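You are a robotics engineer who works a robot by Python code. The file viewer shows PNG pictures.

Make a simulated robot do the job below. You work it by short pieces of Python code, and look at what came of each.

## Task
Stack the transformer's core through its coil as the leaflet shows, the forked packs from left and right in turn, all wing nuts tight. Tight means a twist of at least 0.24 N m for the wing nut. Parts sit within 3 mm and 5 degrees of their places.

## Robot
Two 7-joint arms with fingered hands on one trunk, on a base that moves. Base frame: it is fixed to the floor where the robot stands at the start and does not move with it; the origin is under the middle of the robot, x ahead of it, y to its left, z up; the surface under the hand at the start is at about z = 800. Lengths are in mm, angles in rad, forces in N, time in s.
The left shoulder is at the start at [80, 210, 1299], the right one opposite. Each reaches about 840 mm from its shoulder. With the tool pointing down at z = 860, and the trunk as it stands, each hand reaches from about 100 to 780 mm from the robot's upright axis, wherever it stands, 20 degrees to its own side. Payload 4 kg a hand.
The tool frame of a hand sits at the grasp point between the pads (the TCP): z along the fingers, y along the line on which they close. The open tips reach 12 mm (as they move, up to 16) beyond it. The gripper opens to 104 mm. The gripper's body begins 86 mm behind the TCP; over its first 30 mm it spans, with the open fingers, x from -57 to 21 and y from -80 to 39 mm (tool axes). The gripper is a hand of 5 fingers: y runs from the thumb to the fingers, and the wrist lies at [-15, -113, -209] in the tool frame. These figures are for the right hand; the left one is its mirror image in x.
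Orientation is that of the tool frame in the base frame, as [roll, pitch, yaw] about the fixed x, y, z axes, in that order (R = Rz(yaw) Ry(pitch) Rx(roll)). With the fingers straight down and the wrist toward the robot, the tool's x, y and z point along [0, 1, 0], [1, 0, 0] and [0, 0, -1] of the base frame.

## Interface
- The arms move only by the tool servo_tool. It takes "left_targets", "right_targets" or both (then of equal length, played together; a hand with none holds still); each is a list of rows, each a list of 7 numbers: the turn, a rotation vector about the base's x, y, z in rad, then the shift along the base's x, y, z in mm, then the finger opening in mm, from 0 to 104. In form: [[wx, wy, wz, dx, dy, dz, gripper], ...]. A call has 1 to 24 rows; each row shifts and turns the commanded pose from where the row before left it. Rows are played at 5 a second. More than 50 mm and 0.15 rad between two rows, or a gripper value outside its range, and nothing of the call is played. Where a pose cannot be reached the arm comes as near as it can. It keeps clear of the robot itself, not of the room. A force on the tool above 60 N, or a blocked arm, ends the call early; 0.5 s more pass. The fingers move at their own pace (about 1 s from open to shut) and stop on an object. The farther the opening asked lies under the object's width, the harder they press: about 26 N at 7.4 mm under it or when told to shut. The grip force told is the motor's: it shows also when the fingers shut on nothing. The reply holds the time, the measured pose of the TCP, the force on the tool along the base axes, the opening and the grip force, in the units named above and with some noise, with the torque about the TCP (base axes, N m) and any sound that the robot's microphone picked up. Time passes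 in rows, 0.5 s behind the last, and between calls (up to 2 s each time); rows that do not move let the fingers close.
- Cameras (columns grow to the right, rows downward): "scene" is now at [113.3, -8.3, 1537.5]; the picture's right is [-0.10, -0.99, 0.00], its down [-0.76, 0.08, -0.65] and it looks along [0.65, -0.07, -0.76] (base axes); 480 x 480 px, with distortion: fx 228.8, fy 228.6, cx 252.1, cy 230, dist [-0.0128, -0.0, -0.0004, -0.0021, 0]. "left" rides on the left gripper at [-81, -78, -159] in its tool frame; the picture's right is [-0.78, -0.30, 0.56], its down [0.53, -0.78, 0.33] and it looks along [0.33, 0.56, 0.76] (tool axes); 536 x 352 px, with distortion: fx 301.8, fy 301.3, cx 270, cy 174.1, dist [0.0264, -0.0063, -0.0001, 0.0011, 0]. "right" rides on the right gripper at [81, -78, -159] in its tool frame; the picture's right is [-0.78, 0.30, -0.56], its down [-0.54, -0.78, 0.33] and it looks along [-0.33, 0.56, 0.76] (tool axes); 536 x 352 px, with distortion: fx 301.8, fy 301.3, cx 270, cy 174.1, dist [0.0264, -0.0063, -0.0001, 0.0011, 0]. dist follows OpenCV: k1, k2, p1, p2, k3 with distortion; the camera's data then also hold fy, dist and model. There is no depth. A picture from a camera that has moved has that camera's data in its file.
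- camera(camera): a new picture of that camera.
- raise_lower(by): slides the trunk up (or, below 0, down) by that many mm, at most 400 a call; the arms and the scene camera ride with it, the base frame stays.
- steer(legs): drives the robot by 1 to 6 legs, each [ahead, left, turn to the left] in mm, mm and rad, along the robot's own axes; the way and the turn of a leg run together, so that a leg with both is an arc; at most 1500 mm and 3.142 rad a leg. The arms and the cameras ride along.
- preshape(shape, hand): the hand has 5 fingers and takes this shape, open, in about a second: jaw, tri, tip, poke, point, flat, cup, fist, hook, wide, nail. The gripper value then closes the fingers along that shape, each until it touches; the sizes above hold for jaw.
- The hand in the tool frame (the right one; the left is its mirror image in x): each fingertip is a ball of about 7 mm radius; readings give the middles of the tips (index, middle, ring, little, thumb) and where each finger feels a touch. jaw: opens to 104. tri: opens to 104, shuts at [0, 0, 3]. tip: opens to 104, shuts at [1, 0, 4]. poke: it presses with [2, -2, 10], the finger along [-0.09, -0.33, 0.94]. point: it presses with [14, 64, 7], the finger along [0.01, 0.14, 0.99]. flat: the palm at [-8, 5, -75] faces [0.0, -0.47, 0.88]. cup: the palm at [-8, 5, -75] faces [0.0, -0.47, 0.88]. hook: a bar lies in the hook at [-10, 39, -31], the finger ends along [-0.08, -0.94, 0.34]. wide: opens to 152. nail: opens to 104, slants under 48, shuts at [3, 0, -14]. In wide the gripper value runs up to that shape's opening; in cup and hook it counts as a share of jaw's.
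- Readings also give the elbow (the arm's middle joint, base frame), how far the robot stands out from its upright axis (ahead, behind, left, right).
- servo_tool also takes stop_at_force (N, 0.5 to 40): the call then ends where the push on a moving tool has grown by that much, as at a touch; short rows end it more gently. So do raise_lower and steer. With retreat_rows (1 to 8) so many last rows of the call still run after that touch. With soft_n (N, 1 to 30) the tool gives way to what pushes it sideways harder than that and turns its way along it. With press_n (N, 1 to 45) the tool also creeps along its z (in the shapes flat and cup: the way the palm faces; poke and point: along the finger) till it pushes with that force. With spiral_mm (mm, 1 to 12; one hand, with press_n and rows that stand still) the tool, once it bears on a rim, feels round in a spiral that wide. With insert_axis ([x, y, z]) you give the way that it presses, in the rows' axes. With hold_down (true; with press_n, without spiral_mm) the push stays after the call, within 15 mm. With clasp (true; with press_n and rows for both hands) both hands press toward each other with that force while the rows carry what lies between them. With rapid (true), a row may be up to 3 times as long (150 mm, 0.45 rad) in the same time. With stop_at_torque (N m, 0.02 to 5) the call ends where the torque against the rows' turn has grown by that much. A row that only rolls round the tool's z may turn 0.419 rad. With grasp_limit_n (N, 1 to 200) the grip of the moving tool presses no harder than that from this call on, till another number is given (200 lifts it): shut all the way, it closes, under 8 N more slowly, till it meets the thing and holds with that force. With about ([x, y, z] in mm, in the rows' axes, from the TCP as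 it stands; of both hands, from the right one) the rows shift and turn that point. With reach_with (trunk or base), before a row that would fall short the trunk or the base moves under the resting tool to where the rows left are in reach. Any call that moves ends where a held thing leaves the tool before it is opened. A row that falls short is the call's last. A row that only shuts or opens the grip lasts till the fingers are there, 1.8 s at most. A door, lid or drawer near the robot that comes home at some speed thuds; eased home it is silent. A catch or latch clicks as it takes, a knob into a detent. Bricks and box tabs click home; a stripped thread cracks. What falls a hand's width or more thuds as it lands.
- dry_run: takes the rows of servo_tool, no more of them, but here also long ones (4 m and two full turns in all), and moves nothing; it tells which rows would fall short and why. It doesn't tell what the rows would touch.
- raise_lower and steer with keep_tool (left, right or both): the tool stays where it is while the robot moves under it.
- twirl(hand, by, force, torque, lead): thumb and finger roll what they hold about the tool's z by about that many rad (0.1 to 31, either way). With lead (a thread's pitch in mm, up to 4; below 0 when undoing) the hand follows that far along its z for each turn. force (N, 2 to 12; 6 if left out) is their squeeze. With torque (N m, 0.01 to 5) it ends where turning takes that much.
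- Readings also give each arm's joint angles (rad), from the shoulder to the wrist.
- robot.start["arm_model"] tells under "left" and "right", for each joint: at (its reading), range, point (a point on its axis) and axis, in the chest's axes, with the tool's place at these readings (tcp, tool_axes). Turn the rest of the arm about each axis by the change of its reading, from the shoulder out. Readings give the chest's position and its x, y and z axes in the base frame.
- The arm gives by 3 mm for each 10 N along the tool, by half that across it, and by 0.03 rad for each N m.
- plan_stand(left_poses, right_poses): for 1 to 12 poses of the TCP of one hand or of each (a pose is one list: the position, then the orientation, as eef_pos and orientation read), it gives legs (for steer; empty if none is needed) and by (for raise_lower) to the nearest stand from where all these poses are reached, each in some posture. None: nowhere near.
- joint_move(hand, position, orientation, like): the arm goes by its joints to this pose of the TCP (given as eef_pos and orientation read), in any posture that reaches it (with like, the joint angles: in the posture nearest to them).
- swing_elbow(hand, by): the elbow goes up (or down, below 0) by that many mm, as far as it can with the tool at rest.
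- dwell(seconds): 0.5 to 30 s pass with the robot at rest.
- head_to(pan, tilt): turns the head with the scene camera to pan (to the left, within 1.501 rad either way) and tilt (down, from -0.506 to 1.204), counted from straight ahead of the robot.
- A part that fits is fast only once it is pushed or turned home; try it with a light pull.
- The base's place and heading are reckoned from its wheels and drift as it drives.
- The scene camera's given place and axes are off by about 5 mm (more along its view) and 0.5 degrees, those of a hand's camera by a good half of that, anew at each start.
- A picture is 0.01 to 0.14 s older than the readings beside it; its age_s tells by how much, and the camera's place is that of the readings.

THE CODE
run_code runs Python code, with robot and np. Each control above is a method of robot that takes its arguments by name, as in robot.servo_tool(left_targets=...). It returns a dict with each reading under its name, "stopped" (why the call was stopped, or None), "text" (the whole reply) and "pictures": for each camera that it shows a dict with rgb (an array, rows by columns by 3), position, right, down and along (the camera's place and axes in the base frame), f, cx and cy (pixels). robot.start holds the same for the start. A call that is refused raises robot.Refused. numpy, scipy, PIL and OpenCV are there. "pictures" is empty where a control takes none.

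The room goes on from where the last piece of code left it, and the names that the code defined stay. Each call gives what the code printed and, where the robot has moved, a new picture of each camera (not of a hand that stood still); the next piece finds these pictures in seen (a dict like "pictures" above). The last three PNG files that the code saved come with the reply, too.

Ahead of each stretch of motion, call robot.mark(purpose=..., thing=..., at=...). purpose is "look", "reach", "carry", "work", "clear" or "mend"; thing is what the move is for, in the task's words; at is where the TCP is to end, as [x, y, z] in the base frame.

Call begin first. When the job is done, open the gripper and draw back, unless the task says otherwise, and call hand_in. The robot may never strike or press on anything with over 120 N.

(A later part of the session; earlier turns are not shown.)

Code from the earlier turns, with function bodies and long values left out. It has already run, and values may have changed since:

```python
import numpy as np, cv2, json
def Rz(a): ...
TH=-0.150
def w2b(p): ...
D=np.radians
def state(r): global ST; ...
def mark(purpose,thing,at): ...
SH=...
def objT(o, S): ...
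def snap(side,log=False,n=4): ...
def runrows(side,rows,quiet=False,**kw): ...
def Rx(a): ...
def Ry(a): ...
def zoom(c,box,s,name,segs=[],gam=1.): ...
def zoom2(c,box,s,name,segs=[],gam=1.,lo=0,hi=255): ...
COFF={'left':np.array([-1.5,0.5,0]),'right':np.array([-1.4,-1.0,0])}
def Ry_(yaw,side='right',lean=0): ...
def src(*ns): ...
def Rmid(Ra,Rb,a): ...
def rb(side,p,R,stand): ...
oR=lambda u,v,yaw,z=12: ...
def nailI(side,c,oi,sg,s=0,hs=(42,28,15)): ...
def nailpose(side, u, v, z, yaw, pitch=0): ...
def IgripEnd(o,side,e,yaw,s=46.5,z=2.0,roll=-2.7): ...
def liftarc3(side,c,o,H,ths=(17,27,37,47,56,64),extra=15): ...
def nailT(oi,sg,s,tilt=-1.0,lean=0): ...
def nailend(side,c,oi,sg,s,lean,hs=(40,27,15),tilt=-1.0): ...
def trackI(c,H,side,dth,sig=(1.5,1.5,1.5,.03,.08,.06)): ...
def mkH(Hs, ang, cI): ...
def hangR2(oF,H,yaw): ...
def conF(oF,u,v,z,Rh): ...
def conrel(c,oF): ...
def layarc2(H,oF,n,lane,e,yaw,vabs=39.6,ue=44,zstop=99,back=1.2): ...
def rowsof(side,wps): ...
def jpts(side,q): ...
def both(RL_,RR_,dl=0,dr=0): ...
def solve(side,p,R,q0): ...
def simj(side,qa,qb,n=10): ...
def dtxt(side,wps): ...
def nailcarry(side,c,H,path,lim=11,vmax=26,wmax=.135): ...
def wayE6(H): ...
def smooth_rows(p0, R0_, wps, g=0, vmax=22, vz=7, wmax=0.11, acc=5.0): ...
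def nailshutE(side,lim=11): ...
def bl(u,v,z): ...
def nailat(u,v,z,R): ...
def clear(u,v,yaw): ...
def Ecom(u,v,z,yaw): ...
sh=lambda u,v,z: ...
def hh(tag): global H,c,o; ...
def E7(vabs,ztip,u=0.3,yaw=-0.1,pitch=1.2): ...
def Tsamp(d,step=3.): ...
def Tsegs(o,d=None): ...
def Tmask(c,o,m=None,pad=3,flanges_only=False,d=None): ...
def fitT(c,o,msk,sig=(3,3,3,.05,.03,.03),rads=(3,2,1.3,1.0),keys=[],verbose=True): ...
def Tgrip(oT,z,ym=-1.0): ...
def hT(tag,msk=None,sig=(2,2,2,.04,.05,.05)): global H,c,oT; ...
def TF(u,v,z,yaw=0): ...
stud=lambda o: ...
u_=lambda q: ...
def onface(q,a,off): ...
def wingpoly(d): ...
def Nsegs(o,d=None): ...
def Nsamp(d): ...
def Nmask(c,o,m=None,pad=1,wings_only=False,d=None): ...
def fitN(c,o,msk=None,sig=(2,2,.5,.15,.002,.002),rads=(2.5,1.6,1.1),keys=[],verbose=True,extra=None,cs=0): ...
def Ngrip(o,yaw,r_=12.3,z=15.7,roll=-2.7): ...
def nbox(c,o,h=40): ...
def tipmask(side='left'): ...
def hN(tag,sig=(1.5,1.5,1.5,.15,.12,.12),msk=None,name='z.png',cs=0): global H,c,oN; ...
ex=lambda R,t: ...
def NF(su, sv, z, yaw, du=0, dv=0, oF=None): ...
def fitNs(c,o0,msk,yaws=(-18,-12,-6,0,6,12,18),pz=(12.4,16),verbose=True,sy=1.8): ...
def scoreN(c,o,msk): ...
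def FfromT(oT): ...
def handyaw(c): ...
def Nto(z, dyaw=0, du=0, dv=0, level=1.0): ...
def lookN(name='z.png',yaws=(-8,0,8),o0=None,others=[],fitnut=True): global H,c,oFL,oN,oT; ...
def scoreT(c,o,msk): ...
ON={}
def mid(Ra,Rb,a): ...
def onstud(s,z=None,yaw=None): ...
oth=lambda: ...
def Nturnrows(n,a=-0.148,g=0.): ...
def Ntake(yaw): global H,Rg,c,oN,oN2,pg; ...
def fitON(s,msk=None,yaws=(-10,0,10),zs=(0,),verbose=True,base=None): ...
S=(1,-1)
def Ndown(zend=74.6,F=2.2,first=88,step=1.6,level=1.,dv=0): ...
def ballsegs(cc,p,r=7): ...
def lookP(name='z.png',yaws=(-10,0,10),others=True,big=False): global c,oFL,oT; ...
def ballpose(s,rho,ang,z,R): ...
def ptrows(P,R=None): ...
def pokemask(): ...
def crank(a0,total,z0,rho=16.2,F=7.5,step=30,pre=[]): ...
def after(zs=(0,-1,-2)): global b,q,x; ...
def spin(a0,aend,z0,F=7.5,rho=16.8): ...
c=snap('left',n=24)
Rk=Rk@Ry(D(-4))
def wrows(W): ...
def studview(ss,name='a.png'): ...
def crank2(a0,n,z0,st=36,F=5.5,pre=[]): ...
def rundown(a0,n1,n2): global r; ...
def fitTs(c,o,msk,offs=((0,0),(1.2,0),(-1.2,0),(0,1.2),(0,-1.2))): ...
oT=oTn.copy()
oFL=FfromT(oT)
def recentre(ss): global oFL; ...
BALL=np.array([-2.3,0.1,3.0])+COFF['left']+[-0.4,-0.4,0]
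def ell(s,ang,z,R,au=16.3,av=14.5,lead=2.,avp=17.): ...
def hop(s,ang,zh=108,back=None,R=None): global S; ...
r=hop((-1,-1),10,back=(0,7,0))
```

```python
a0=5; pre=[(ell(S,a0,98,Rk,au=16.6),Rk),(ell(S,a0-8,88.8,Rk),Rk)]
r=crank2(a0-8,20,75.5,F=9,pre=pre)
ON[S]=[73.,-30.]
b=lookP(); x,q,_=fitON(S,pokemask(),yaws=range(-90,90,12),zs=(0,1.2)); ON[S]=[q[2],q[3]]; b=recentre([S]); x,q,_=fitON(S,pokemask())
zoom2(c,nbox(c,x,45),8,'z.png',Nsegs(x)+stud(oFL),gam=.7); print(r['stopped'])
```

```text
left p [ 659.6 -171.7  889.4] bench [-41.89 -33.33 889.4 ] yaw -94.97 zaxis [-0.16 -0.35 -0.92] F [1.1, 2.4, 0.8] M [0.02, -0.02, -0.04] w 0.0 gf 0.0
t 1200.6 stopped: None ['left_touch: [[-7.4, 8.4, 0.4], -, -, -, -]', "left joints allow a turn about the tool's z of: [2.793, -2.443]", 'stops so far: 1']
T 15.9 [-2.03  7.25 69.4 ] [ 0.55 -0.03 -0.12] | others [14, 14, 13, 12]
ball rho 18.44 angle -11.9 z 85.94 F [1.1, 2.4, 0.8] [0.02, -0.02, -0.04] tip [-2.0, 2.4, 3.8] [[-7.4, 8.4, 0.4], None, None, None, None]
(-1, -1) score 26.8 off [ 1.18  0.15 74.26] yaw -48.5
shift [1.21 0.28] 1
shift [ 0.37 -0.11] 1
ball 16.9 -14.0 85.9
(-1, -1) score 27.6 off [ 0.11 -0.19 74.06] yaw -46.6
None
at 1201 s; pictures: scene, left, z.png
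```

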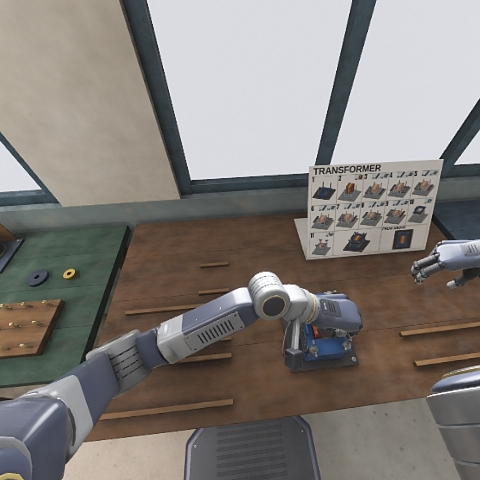

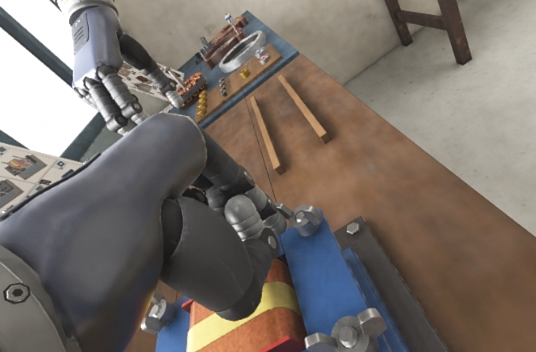

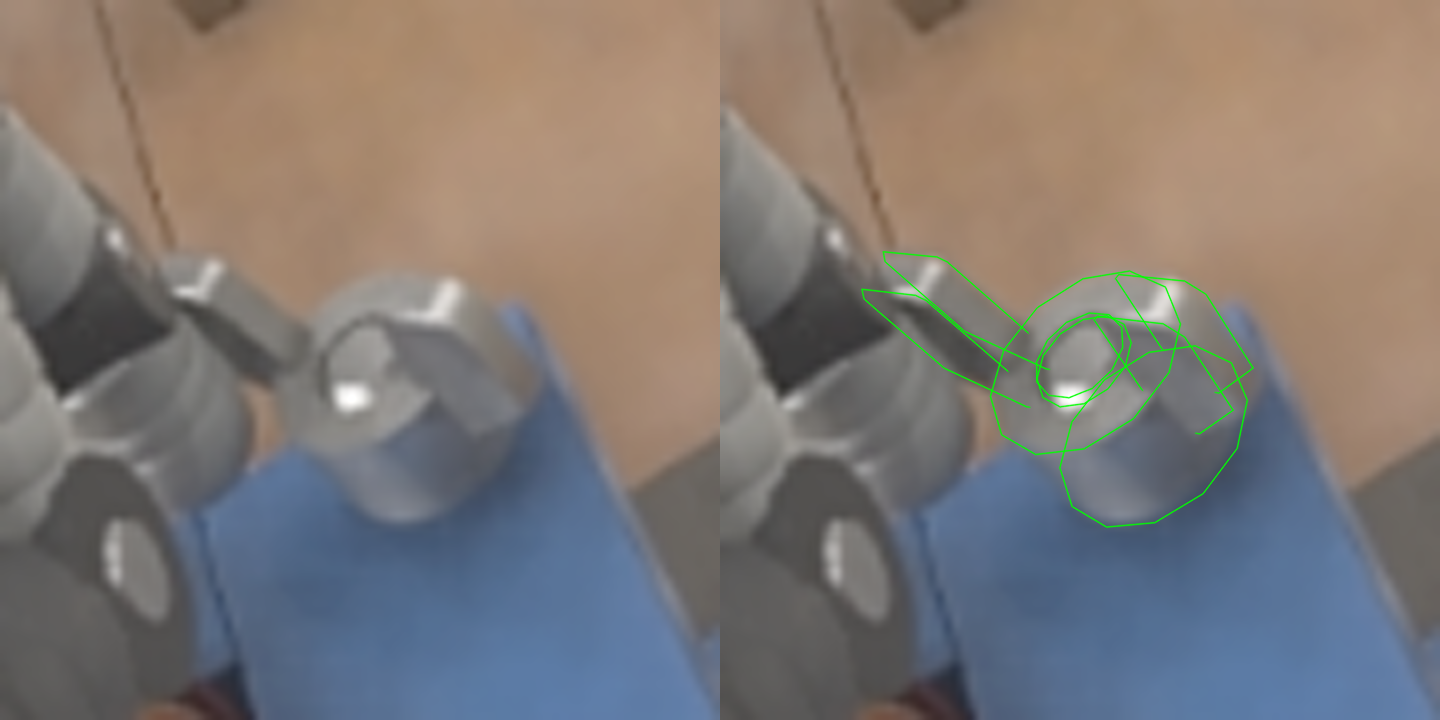

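```python
Rk0=Rk.copy(); Rk=Ry_(-95,'left')@Rx(D(-32))@Ry(D(-4))
def ell(s,ang,z,R,au=16.,av=11.5,lead=1.,avp=16.5,lead2=4.):
    RF,tF=objT(oFL,SH); t_=D(ang); sn=np.sin(t_); cs_=np.cos(t_)
    return RF@np.array([s[0]*62.15+au*cs_,s[1]*38+(avp if sn>0 else av)*sn-(lead if cs_>0 else lead2)*cs_,z])+tF-R@BALL
def crank2(a0,n,z0,st=36,F=9,pre=[]):
    W=pre+[(ell(S,a0-st*i,z0+14.3-1.25*st*i/360,Rk),Rk) for i in range(1,n+1)]
    rows=wrows(W); t=robot.dry_run(left_targets=rows)['text']
    if not t.startswith('every'): print(t[:300]); return None
    mark('work','wing nut',W[-1][0]); return runrows('left',rows,stop_at_force=F)
Rh=mid(c['hR'],Rk,.5); pre=[(ell(S,-5,87.5,Rh),Rh),(ell(S,-5,88.6,Rk),Rk)]
r=crank2(-5,10,74.3,pre=pre)
def check(zs=(0,1.2),others=[]):
    global b,x,q
    b=lookP(); x,q,_=fitON(S,pokemask(),yaws=range(-90,90,12),zs=zs); ON[S]=[q[2],q[3]]; b=recentre([S]+others); x,q,_=fitON(S,pokemask())
    for s in others: fitON(s,pokemask())
    zoom2(c,nbox(c,x,45),8,'z.png',Nsegs(x)+stud(oFL),gam=.7); print(r['stopped'])
ON[S]=[73.,-30.]; check(zs=(0,.8),others=[(-1,1)])
```

```text
left p [ 660.2 -167.8  893.4] bench [-41.88 -29.39 893.4 ] yaw -95.19 zaxis [-0.19 -0.49 -0.85] F [0.7, 3.4, -0.9] M [-0.01, 0.02, -0.01] w 0.0 gf 0.0
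t 1205.2 stopped: None ['left_touch: [[-6.0, 6.7, 3.8], -, -, -, -]', "left joints allow a turn about the tool's z of: [2.967, -3.142]", 'stops so far: 1']
T 14.8 [-1.6   7.26 69.64] [ 0.57 -0.07 -0.12] | others [14, 12, 12, 12]
ball rho 17.64 angle -4.7 z 88.27 F [0.7, 3.4, -0.9] [-0.01, 0.02, -0.01] tip [-3.5, -2.0, 2.4] [[-6.0, 6.7, 3.8], None, None, None, None]
(-1, -1) score 27.7 off [ 1.15  0.27 72.85] yaw -32.9
shift [1.16 0.26] 1
shift [ 0.49 -0.3 ] 2
ball 16.0 -5.0 88.3
(-1, -1) score 27.1 off [-0.11 -0.08 72.63] yaw -32.1
(-1, 1) score 33.1 off [ 0.43 -0.61 70.86] yaw -4.4
None
at 1205 s; pictures: scene, left, z.png
```

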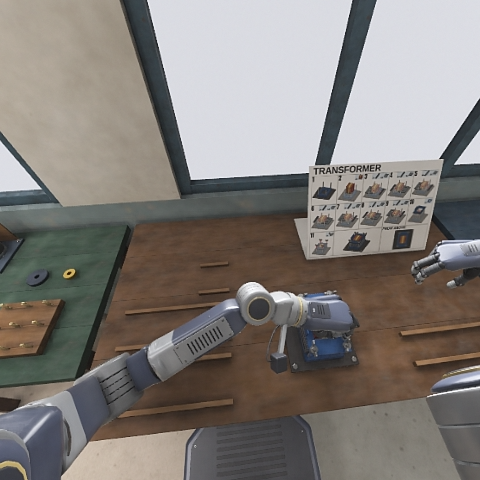

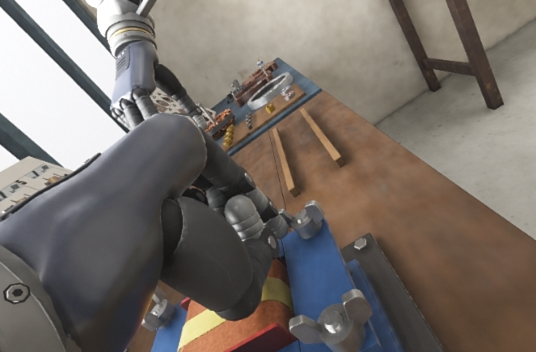

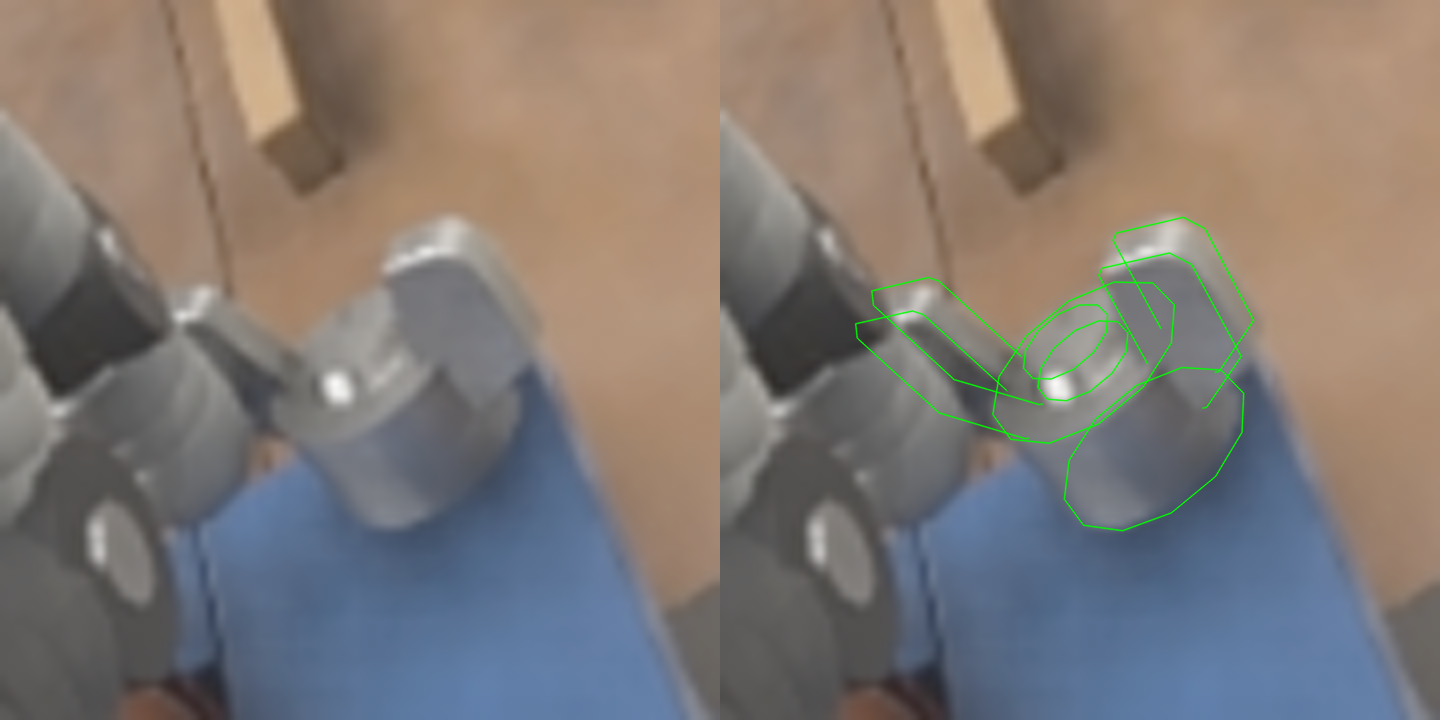

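```python
r=crank2(-5,21,72.7,F=9.5)
ON[S]=[71.,10.]; check(zs=(0,.8),others=[(-1,1)])
```

```text
left p [ 635.7 -168.9  891.5] bench [-65.94 -34.14 891.5 ] yaw -94.26 zaxis [-0.18 -0.51 -0.84] F [0.5, -6.8, 1.4] M [0.04, 0.0, 0.03] w 0.0 gf 0.0
t 1211.4 stopped: stopped in row 16 (left hand): the force on the tool changed by as much as was asked; the commanded pose now lies on the row's line, as far along as the tool got ['left_touch: [[-3.8, 4.2, -0.2], -, -, -, -]', "left joints allow a turn about the tool's z of: [3.142, -3.142]", 'stops so far: 1', "stopped in row 16 (left hand): the force on the tool changed by as much as was asked; the commanded pose now lies on the row's line, as far along as the tool got"]
T 12.7 [-0.63  7.5  68.58] [ 0.47  0.03 -0.01] | others [12, 11, 11, 1]
ball rho 9.46 angle -141.4 z 87.03 F [0.5, -6.8, 1.4] [0.04, 0.0, 0.03] tip [-1.2, 6.3, 4.6] [[-3.8, 4.2, -0.2], None, None, None, None]
(-1, -1) score 0.0 off [-0.  0. 71.] yaw -80.0
ball 9.5 -141.0 87.0
(-1, -1) score 0.0 off [-0.  0. 71.] yaw -90.0
(-1, 1) score 14.7 off [ 0.19  0.1  71.94] yaw -4.6
stopped in row 16 (left hand): the force on the tool changed by as much as was asked; the commanded pose now lies on the row's line, as far along as the tool got
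at 1211 s; pictures: scene, left, z.png
```

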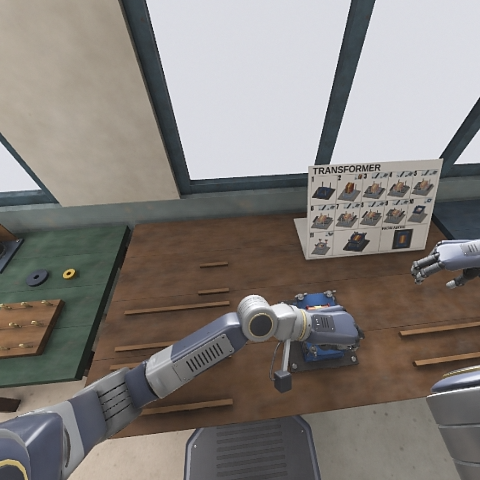

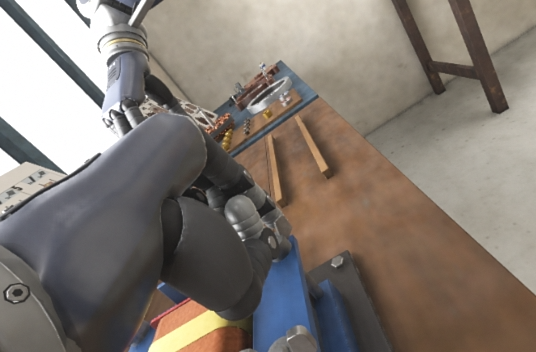

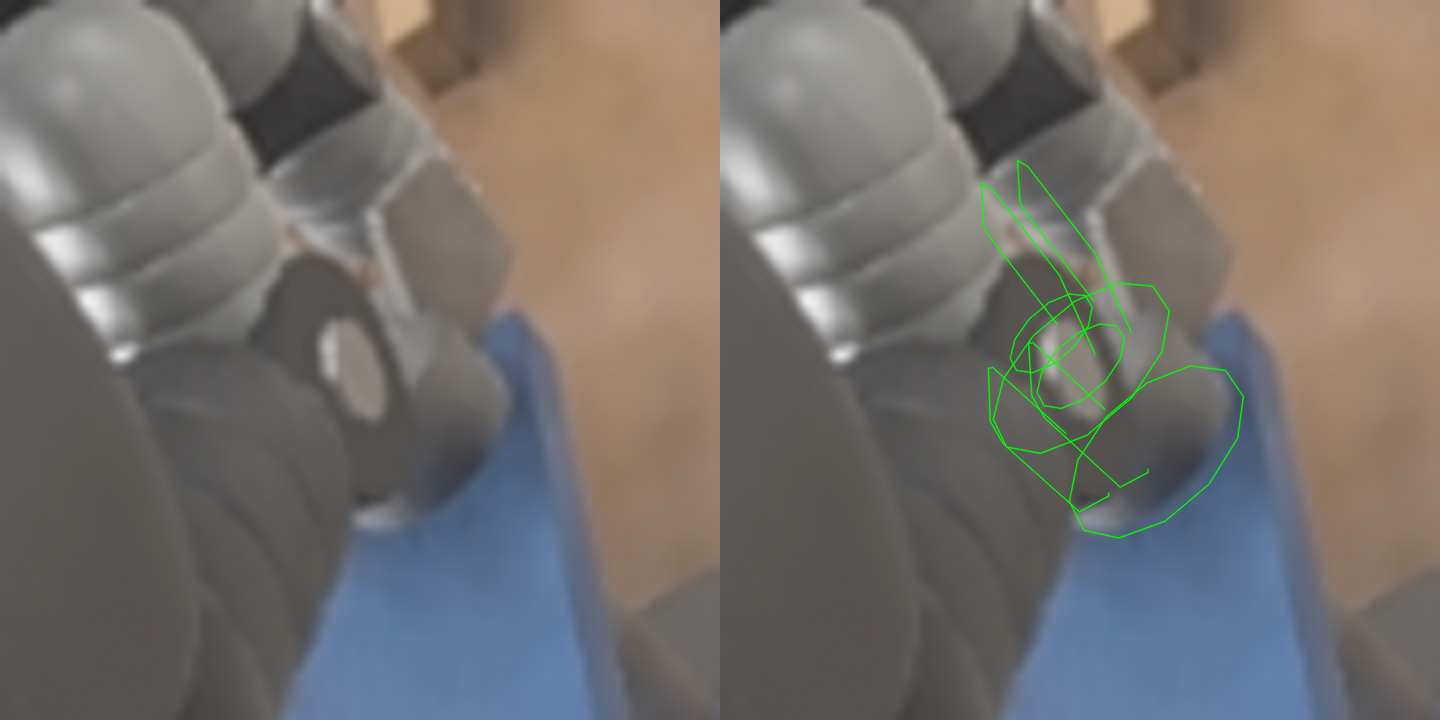

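```python
ON[(-1,-1)]=[71.0,20.]; ON[(-1,1)]=[71.,-4.3]; oFL[:2]=[0.2,7.2]
r=hop((1,-1),5,back=(-1,-8,0))
b=lookP(); b=recentre([S,(-1,-1)])
for s in ON:
    x,q,sc=fitON(s,pokemask(),yaws=(-15,-7,0,7,15),zs=(0,-1))
zoom(c,(0,0,536,352),2,'l.png',Tsegs(oT)+stud(oFL)+sum([Nsegs(onstud(s)) for s in ON],[]),gam=.8)
```

```text
[[-66.0, -43.0, 890.0], [-66.0, -43.0, 894.0], [-66.0, -43.0, 902.0], [-58.0, -42.0, 909.0], [-42.0, -41.0, 913.0], [-17.0, -38.0, 913.0], [8.0, -36.0, 912.0], [33.0, -33.0, 912.0], [58.0, -31.0, 911.0], [75.0, -29.0, 911.0], [83.0, -28.0, 911.0]]
left p [ 784.  -182.4  912.5] bench [ 82.71 -25.32 912.5 ] yaw -95.4 zaxis [-0.2  -0.5  -0.84] F [-0.4, -0.3, 0.3] M [0.01, -0.02, 0.04] w 0.0 gf 0.2
t 1214.0 stopped: None ["left joints allow a turn about the tool's z of: [2.094, -4.014]", 'stops so far: 1']
T 19.1 [ 0.52  5.81 68.75] [0.39 0.01 0.05] | others [19, 19, 18, 17]
ball rho 16.0 angle 7.6 z 108.2 F [-0.4, -0.3, 0.3] [0.01, -0.02, 0.04] tip [-3.2, -2.1, 1.2] None
shift [ 0.44 -0.28] 2
shift [ 0.05 -0.16] 2
ball 15.6 9.0 108.2
(1, 1) score 35.3 off [ 0.16 -0.07 71.57] yaw 99.8
(-1, 1) score 0.0 off [ 0.  0. 71.] yaw -19.3
(-1, -1) score 37.1 off [-0.21 -0.18 71.05] yaw 23.0
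(1, -1) score 39.1 off [ 0.18 -0.19 72.49] yaw 94.5
at 1214 s; pictures: scene, left, l.png
```

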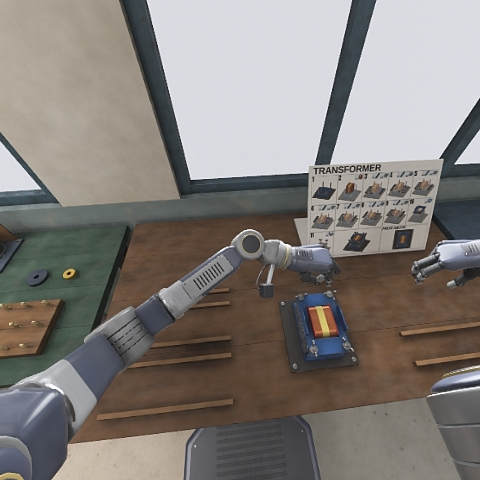

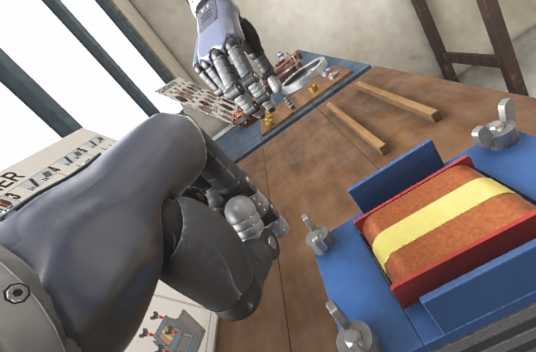

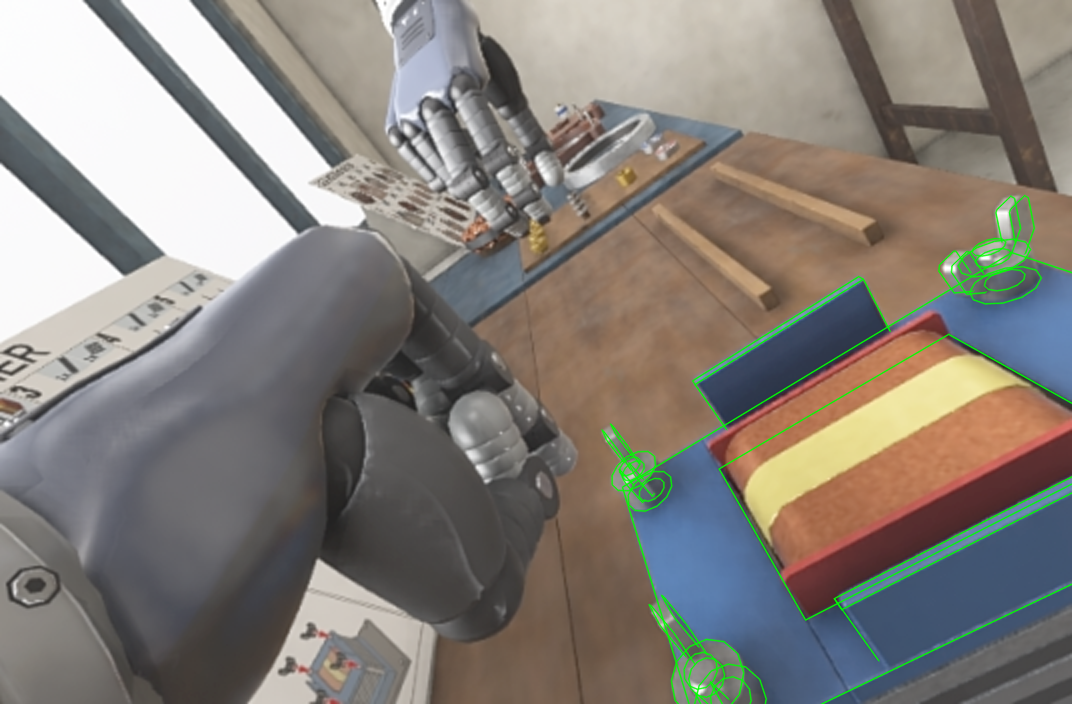

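```python
ON[(-1,-1)]=[71.0,23.]; ON[(1,-1)]=[72.5,94.5]; ON[(1,1)]=[71.6,99.8]
a0=8; pre=[(ell(S,a0,97,Rk,au=16.6),Rk),(ell(S,a0-8,87,Rk),Rk)]
r=crank2(a0-8,17,72.7,F=8.5,pre=pre)
ON[S]=[71.,75.]; check(zs=(0,.7),others=[(-1,-1)])
cr=snap('right',n=12); zoom(cr,(220,0,300,50),9,'r.png',[],gam=.7)
```

```text
left p [ 778.8 -191.6  888.7] bench [ 78.95 -35.2  888.7 ] yaw -94.43 zaxis [-0.18 -0.5  -0.85] F [2.8, 1.8, -0.2] M [0.0, -0.01, 0.0] w 0.0 gf 0.0
t 1220.1 stopped: stopped in row 15 (left hand): the force on the tool changed by as much as was asked; the commanded pose now lies on the row's line, as far along as the tool got ['left_touch: [[-7.3, 8.2, 1.9], -, -, -, -]', "left joints allow a turn about the tool's z of: [1.92, -3.84]", 'stops so far: 1', "stopped in row 15 (left hand): the force on the tool changed by as much as was asked; the commanded pose now lies on the row's line, as far along as the tool got"]
T 18.3 [-0.18  6.26 68.38] [ 0.62 -0.05  0.03] | others [17, 17, 16, 16]
ball rho 16.1 angle -33.3 z 86.51 F [2.8, 1.8, -0.2] [0.0, -0.01, 0.0] tip [-0.8, 5.1, 4.1] [[-7.3, 8.2, 1.9], None, None, None, None]
(1, -1) score 28.6 off [ 0.26 -0.27 72.09] yaw 113.0
shift [ 0.32 -0.36] 2
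shift [ 0.02 -0.25] 2
ball 15.5 -32.0 86.5
(1, -1) score 29.1 off [ 0.09 -0.22 71.83] yaw 113.0
(-1, -1) score 40.8 off [-0.1  -0.12 71.42] yaw 23.0
stopped in row 15 (left hand): the force on the tool changed by as much as was asked; the commanded pose now lies on the row's line, as far along as the tool got
at 1220 s; pictures: scene, left, z.png, r.png
```

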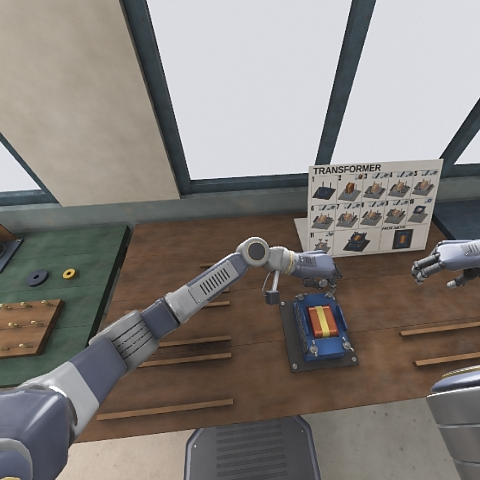

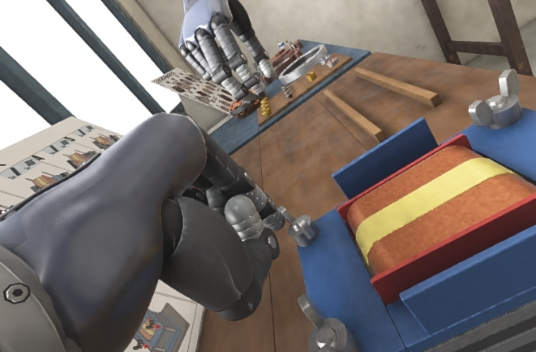

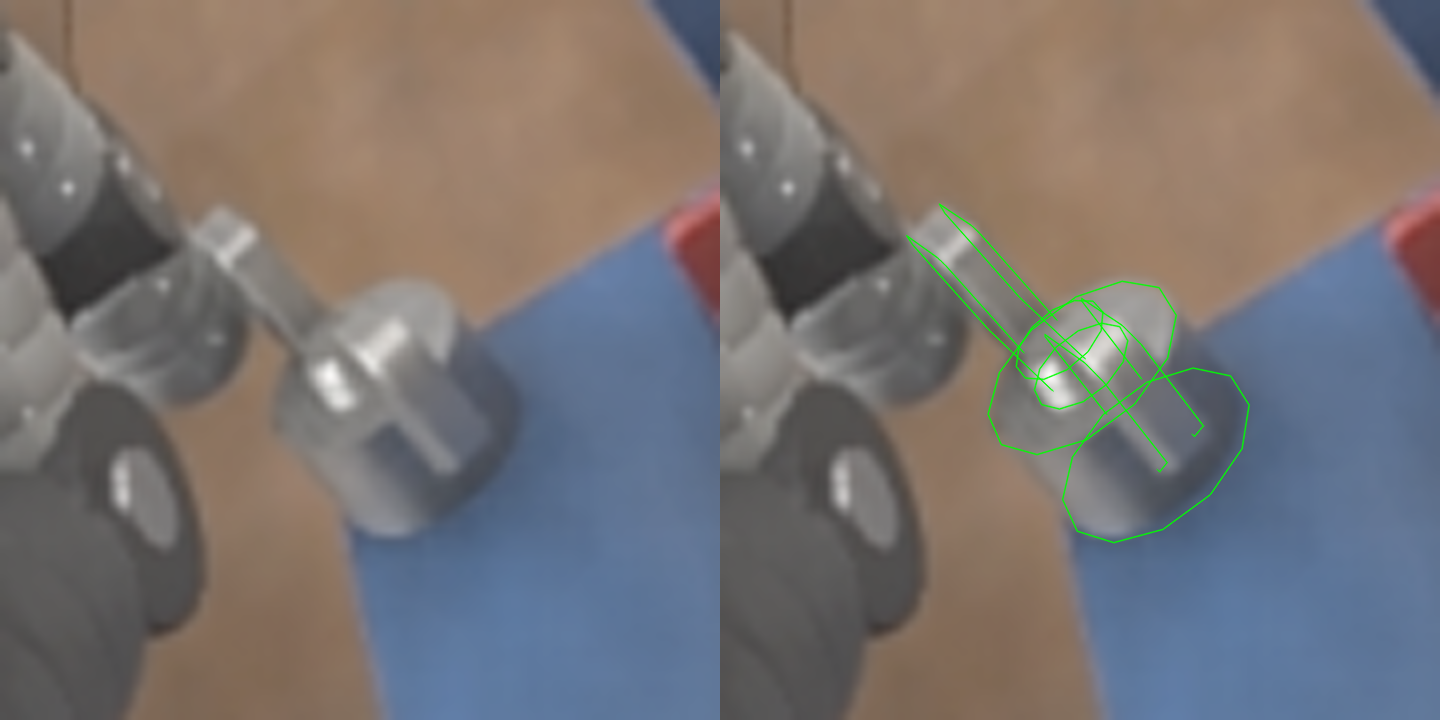

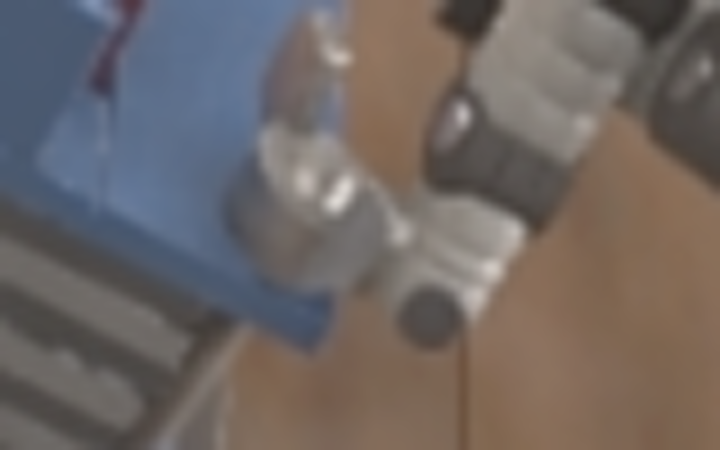

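```python
ON[(1,-1)]=[71.3,113.]
def Rp(yaw,tilt=32): return Ry_(yaw,'left')@Rx(D(-tilt))@Ry(D(-4))
def hyaw(R): x_=R[:,0]; return np.degrees(np.arctan2(x_[1],x_[0])-TH)
def ell(s,ang,z,R,au=16.,av=11.5,lead=1.,avp=16.5,lead2=4.,yaw=None):
    # ang in the frame's axes; the oval's axes turn with the hand
    RF,tF=objT(oFL,SH); e=D((YW if yaw is None else yaw)+90); t_=D(ang)-e; sn=np.sin(t_); cs_=np.cos(t_)
    d=Rz(e)@np.array([au*cs_,(avp if sn>0 else av)*sn-(lead if cs_>0 else lead2)*cs_,z])
    return RF@(np.array([s[0]*62.15,s[1]*38,0])+d)+tF-R@BALL
YW=-95
for s,ys in (((1,1),(15,5,-10,-30)),((1,-1),(25,10,-15,-35)),((-1,-1),(-60,-80,-100)),((-1,1),(-90,-110,-130))):
    for y_ in ys:
        R_=Rp(y_); print(s,y_,dtxt('left',[(ell(s,y_+120,112,Rp(-95),yaw=y_),Rp(-95),0),(ell(s,y_+120,112,R_,yaw=y_),R_,0),(ell(s,y_+120,86,R_,yaw=y_),R_,0),(ell(s,y_+60,86,R_,yaw=y_),R_,0)]))
```

```text
(1, 1) 15 every row is in reach
(1, 1) 5 every row is in reach
(1, 1) -10 every row is in reach
(1, 1) -30 every row is in reach
(1, -1) 25 every row is in reach
(1, -1) 10 every row is in reach
(1, -1) -15 every row is in reach
(1, -1) -35 every row is in reach
(-1, -1) -60 every row is in reach
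(-1, -1) -80 every row is in reach
(-1, -1) -100 every row is in reach
(-1, 1) -90 every row is in reach
(-1, 1) -110 every row is in reach
(-1, 1) -130 every row is in reach
at 1220 s; pictures: scene
```

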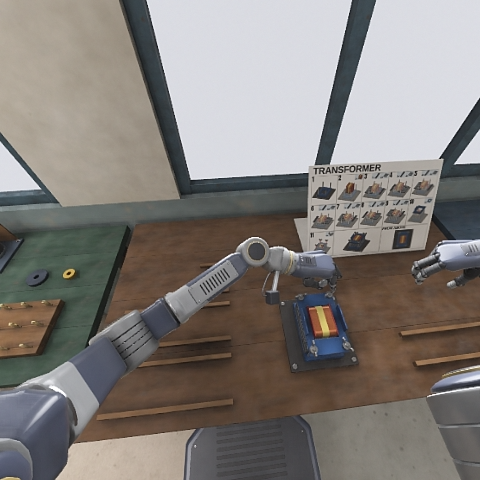

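```python
YW=5; Rk=Rp(YW)
r=hop((1,1),10,back=(3,3,0),R=Rk)
b=lookP(); b=recentre([S,(1,-1)])
for s in [S,(1,-1)]:
    x,q,sc=fitON(s,pokemask(),yaws=(-7,0,7),zs=(0,-.7))
zoom(c,(0,0,536,352),2,'l.png',Tsegs(oT)+stud(oFL)+sum([Nsegs(onstud(s)) for s in ON],[]),gam=.8)
```

```text
[[84.0, -35.0, 889.0], [84.0, -35.0, 901.0], [84.0, -35.0, 912.0], [83.0, -29.0, 913.0], [82.0, -23.0, 913.0], [81.0, -17.0, 913.0], [80.0, -10.0, 913.0], [79.0, -4.0, 913.0], [78.0, 2.0, 912.0], [78.0, 8.0, 912.0], [77.0, 15.0, 912.0], [76.0, 21.0, 912.0], [75.0, 27.0, 911.0], [74.0, 33.0, 911.0], [73.0, 40.0, 911.0], [72.0, 46.0, 911.0], [71.0, 52.0, 911.0]]
left p [ 784.1 -101.9  910.8] bench [ 70.78  54.29 910.8 ] yaw 4.75 zaxis [ 0.53 -0.1  -0.84] F [0.2, 0.6, 0.2] M [0.02, 0.01, 0.01] w 0.0 gf 0.1
t 1224.0 stopped: None ["left joints allow a turn about the tool's z of: [5.061, -2.094]", 'stops so far: 1']
T 38.3 [ 1.07  6.15 68.34] [ 0.52 -0.04 -0.09] | others [38, 38, 38, 36]
ball rho 10.82 angle 25.2 z 108.55 F [0.2, 0.6, 0.2] [0.02, 0.01, 0.01] tip [-2.1, 0.5, 3.5] None
shift [ 0.24 -0.3 ] 2
shift [0.13 0.  ] 2
ball 10.6 28.0 108.6
(1, 1) score 44.4 off [ 0.21 -0.2  72.86] yaw 99.9
(1, -1) score 50.5 off [-0.02  0.25 72.26] yaw 113.2
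at 1224 s; pictures: scene, left, l.png
```

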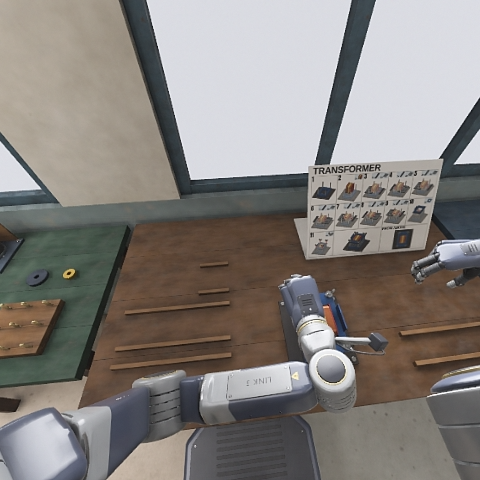

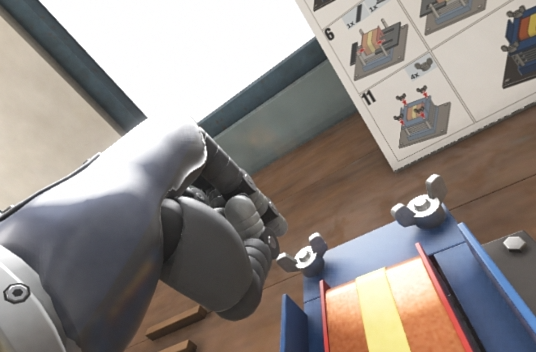

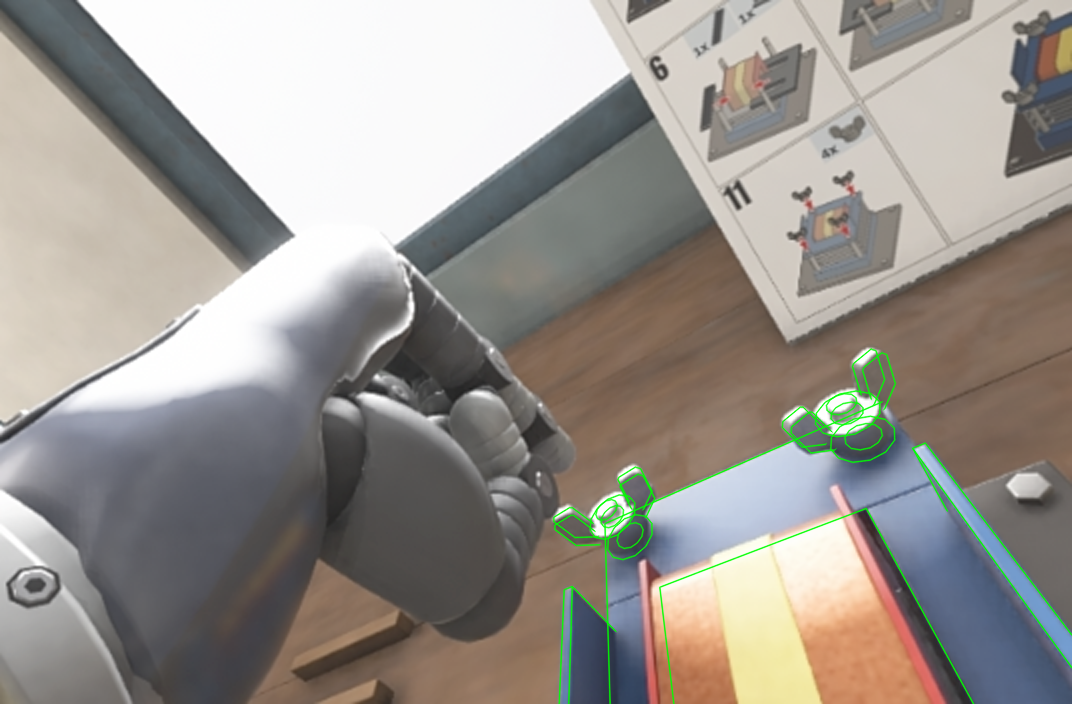

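```python
ON[(1,1)]=[72.6,99.9]; ON[(1,-1)]=[72.,113.2]
a0=8; pre=[(ell(S,a0,101,Rk,av=16),Rk),(ell(S,a0,92,Rk,av=16),Rk),(ell(S,a0-10,87,Rk,av=15),Rk)]
r=crank2(a0-10,9,72.7,st=33,F=9.5,pre=pre)
ON[S]=[72.,96.]; check(zs=(0,.7),others=[(1,-1)])
```

```text
left p [771.7 -88.5 888.3] bench [ 56.52  65.68 888.3 ] yaw 5.12 zaxis [ 0.52 -0.1  -0.85] F [-3.4, 0.5, 1.3] M [-0.01, 0.02, -0.02] w 0.0 gf 0.1
t 1228.8 stopped: stopped in row 12 (left hand): the force on the tool changed by as much as was asked; the commanded pose now lies on the row's line, as far along as the tool got ['left_touch: [[-6.0, 0.0, 5.2], -, -, -, -]', "left joints allow a turn about the tool's z of: [5.236, -2.094]", 'stops so far: 1', "stopped in row 12 (left hand): the force on the tool changed by as much as was asked; the commanded pose now lies on the row's line, as far along as the tool got"]
T 25.2 [-1.4   6.04 67.91] [ 0.08 -0.08  0.06] | others [24, 24, 24, 8]
ball rho 17.11 angle 98.5 z 86.34 F [-3.4, 0.5, 1.3] [-0.01, 0.02, -0.02] tip [-2.4, -4.3, 1.1] [[-6.0, 0.0, 5.2], None, None, None, None]
(1, 1) score 36.7 off [ 0.33 -0.84 73.47] yaw 89.7
shift [ 0.27 -0.86] 1
shift [-0.02 -0.08] 1
ball 18.1 99.0 86.3
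(1, 1) score 35.8 off [-0.05 -0.04 73.57] yaw 89.4
(1, -1) score 19.5 off [ 0.07  0.01 72.65] yaw 122.6
stopped in row 12 (left hand): the force on the tool changed by as much as was asked; the commanded pose now lies on the row's line, as far along as the tool got
at 1229 s; pictures: scene, left, z.png
```

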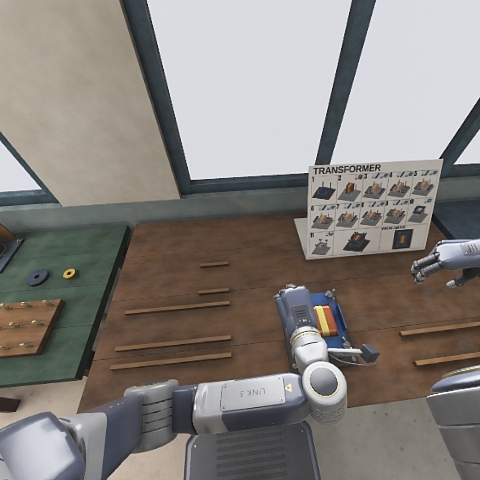

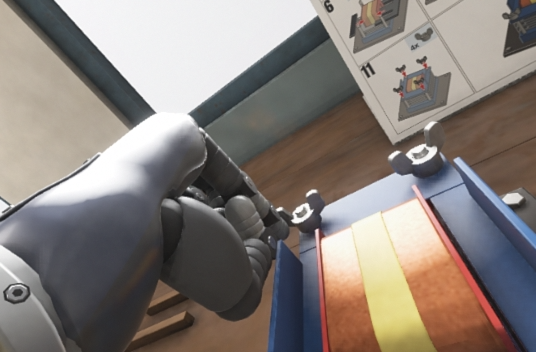

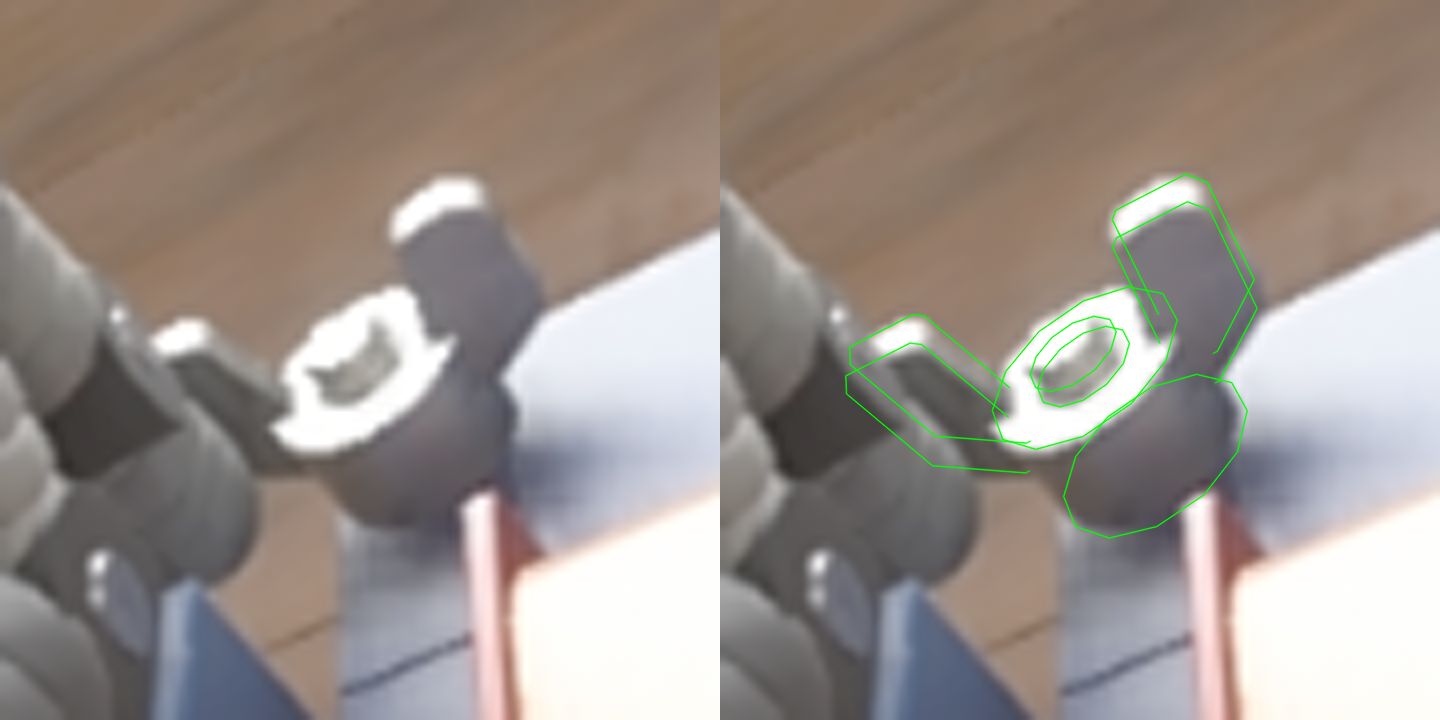

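```python
def wingpose(s,a,r_,x_,z,R):
    # ball centre r_ along the wing (at angle a), x_ along the clockwise push
    RF,tF=objT(oFL,SH); w=np.array([np.cos(D(a)),np.sin(D(a)),0]); t_=np.array([np.sin(D(a)),-np.cos(D(a)),0])
    return RF@(np.array([s[0]*62.15,s[1]*38,z])+r_*w+x_*t_)+tF-R@BALL
def torque(r=None):
    r=r or ST; RF,tF=objT(oFL,SH); ax=RF@np.array([S[0]*62.15,S[1]*38,86])+tF
    F=np.array(r.get('left_mean force',r['left_ft_force']),float); M=np.array(r['left_moment'],float); out='F %s |F| %.1f'%((RF.T@F).round(1),np.linalg.norm(F))
    out+=' tau(M) %.3f'%(M[2]+np.cross(c['hp']-ax,F)[2]/1000)
    T_=r.get('left_touch')
    if T_ and T_[0] is not None:
        pc=c['hp']+c['hR']@(np.array(T_[0])+COFF['left']); d=RF.T@(pc-ax); out+=' tau(touch) %.3f contact r %.1f ang %.0f z %.1f'%(np.cross(pc-ax,F)[2]/1000,np.hypot(*d[:2]),np.degrees(np.arctan2(d[1],d[0])),d[2]+86)
    tb=RF.T@(c['hp']+c['hR']@(np.array(r['left_fingertips'][0])+COFF['left'])-ax); a=D(ON[S][1]); 
    out+=' ball along %.1f across %.1f z %.1f tip %s'%(tb[0]*np.cos(a)+tb[1]*np.sin(a),tb[0]*np.sin(a)-tb[1]*np.cos(a),tb[2]+86,r['left_fingertips'][0])
    print(out)
ON[S]=[73.5,89.5]; torque()
zb=ON[S][0]+14
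W=[(wingpose(S,89.5,16.5,-10.5,zb,Rk),Rk),(wingpose(S,89.5,13.2,-11,zb,Rk),Rk)]+[(wingpose(S,89.5,13.2,-11+1.5*i,zb,Rk),Rk) for i in range(1,11)]
mark('work','wing nut',W[-1][0])
rows=wrows(W); rows+=[[0.]*7]*2
r=runrows('left',rows,stop_at_force=16)
check(zs=(0,),others=[]); torque()
```

```text
F [-3.4 -0.   1.3] |F| 3.7 tau(M) 0.056 tau(touch) 0.050 contact r 14.6 ang 95 z 84.8 ball along 17.8 across -7.3 z 85.8 tip [-2.4, -4.3, 1.1]
left p [772.2 -92.1 890.5] bench [ 57.55  62.2  890.5 ] yaw 4.72 zaxis [ 0.52 -0.1  -0.85] F [-1.9, 3.2, -0.6] M [-0.08, 0.05, -0.07] w 0.0 gf 0.1
t 1231.6 stopped: stopped in row 11 (left hand): the force on the tool changed by as much as was asked; the commanded pose now lies on the row's line, as far along as the tool got ['left_touch: [[-4.8, 4.5, 4.1], -, -, -, -]', "left joints allow a turn about the tool's z of: [5.061, -2.094]", 'stops so far: 1', "stopped in row 11 (left hand): the force on the tool changed by as much as was asked; the commanded pose now lies on the row's line, as far along as the tool got"]
T 24.9 [-1.4   6.67 68.17] [ 0.05 -0.01 -0.01] | others [24, 24, 21, 10]
ball rho 12.33 angle 93.9 z 89.12 F [-1.9, 3.2, -0.6] [-0.08, 0.05, -0.07] tip [-3.3, -2.4, 1.9] [[-4.8, 4.5, 4.1], None, None, None, None]
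(1, 1) score 31.1 off [ 0.59 -1.2  73.85] yaw 70.1
shift [ 0.57 -1.22] 1
shift [ 0.08 -0.22] 1
ball 13.8 96.0 89.1
(1, 1) score 32.6 off [-0.01 -0.04 73.89] yaw 69.1
stopped in row 11 (left hand): the force on the tool changed by as much as was asked; the commanded pose now lies on the row's line, as far along as the tool got
F [-2.3  2.9 -0.6] |F| 3.8 tau(M) -0.038 tau(touch) 0.037 contact r 12.4 ang 75 z 90.8 ball along 10.9 across -8.0 z 89.0 tip [-3.3, -2.4, 1.9]
at 1232 s; pictures: scene, left, z.png
```

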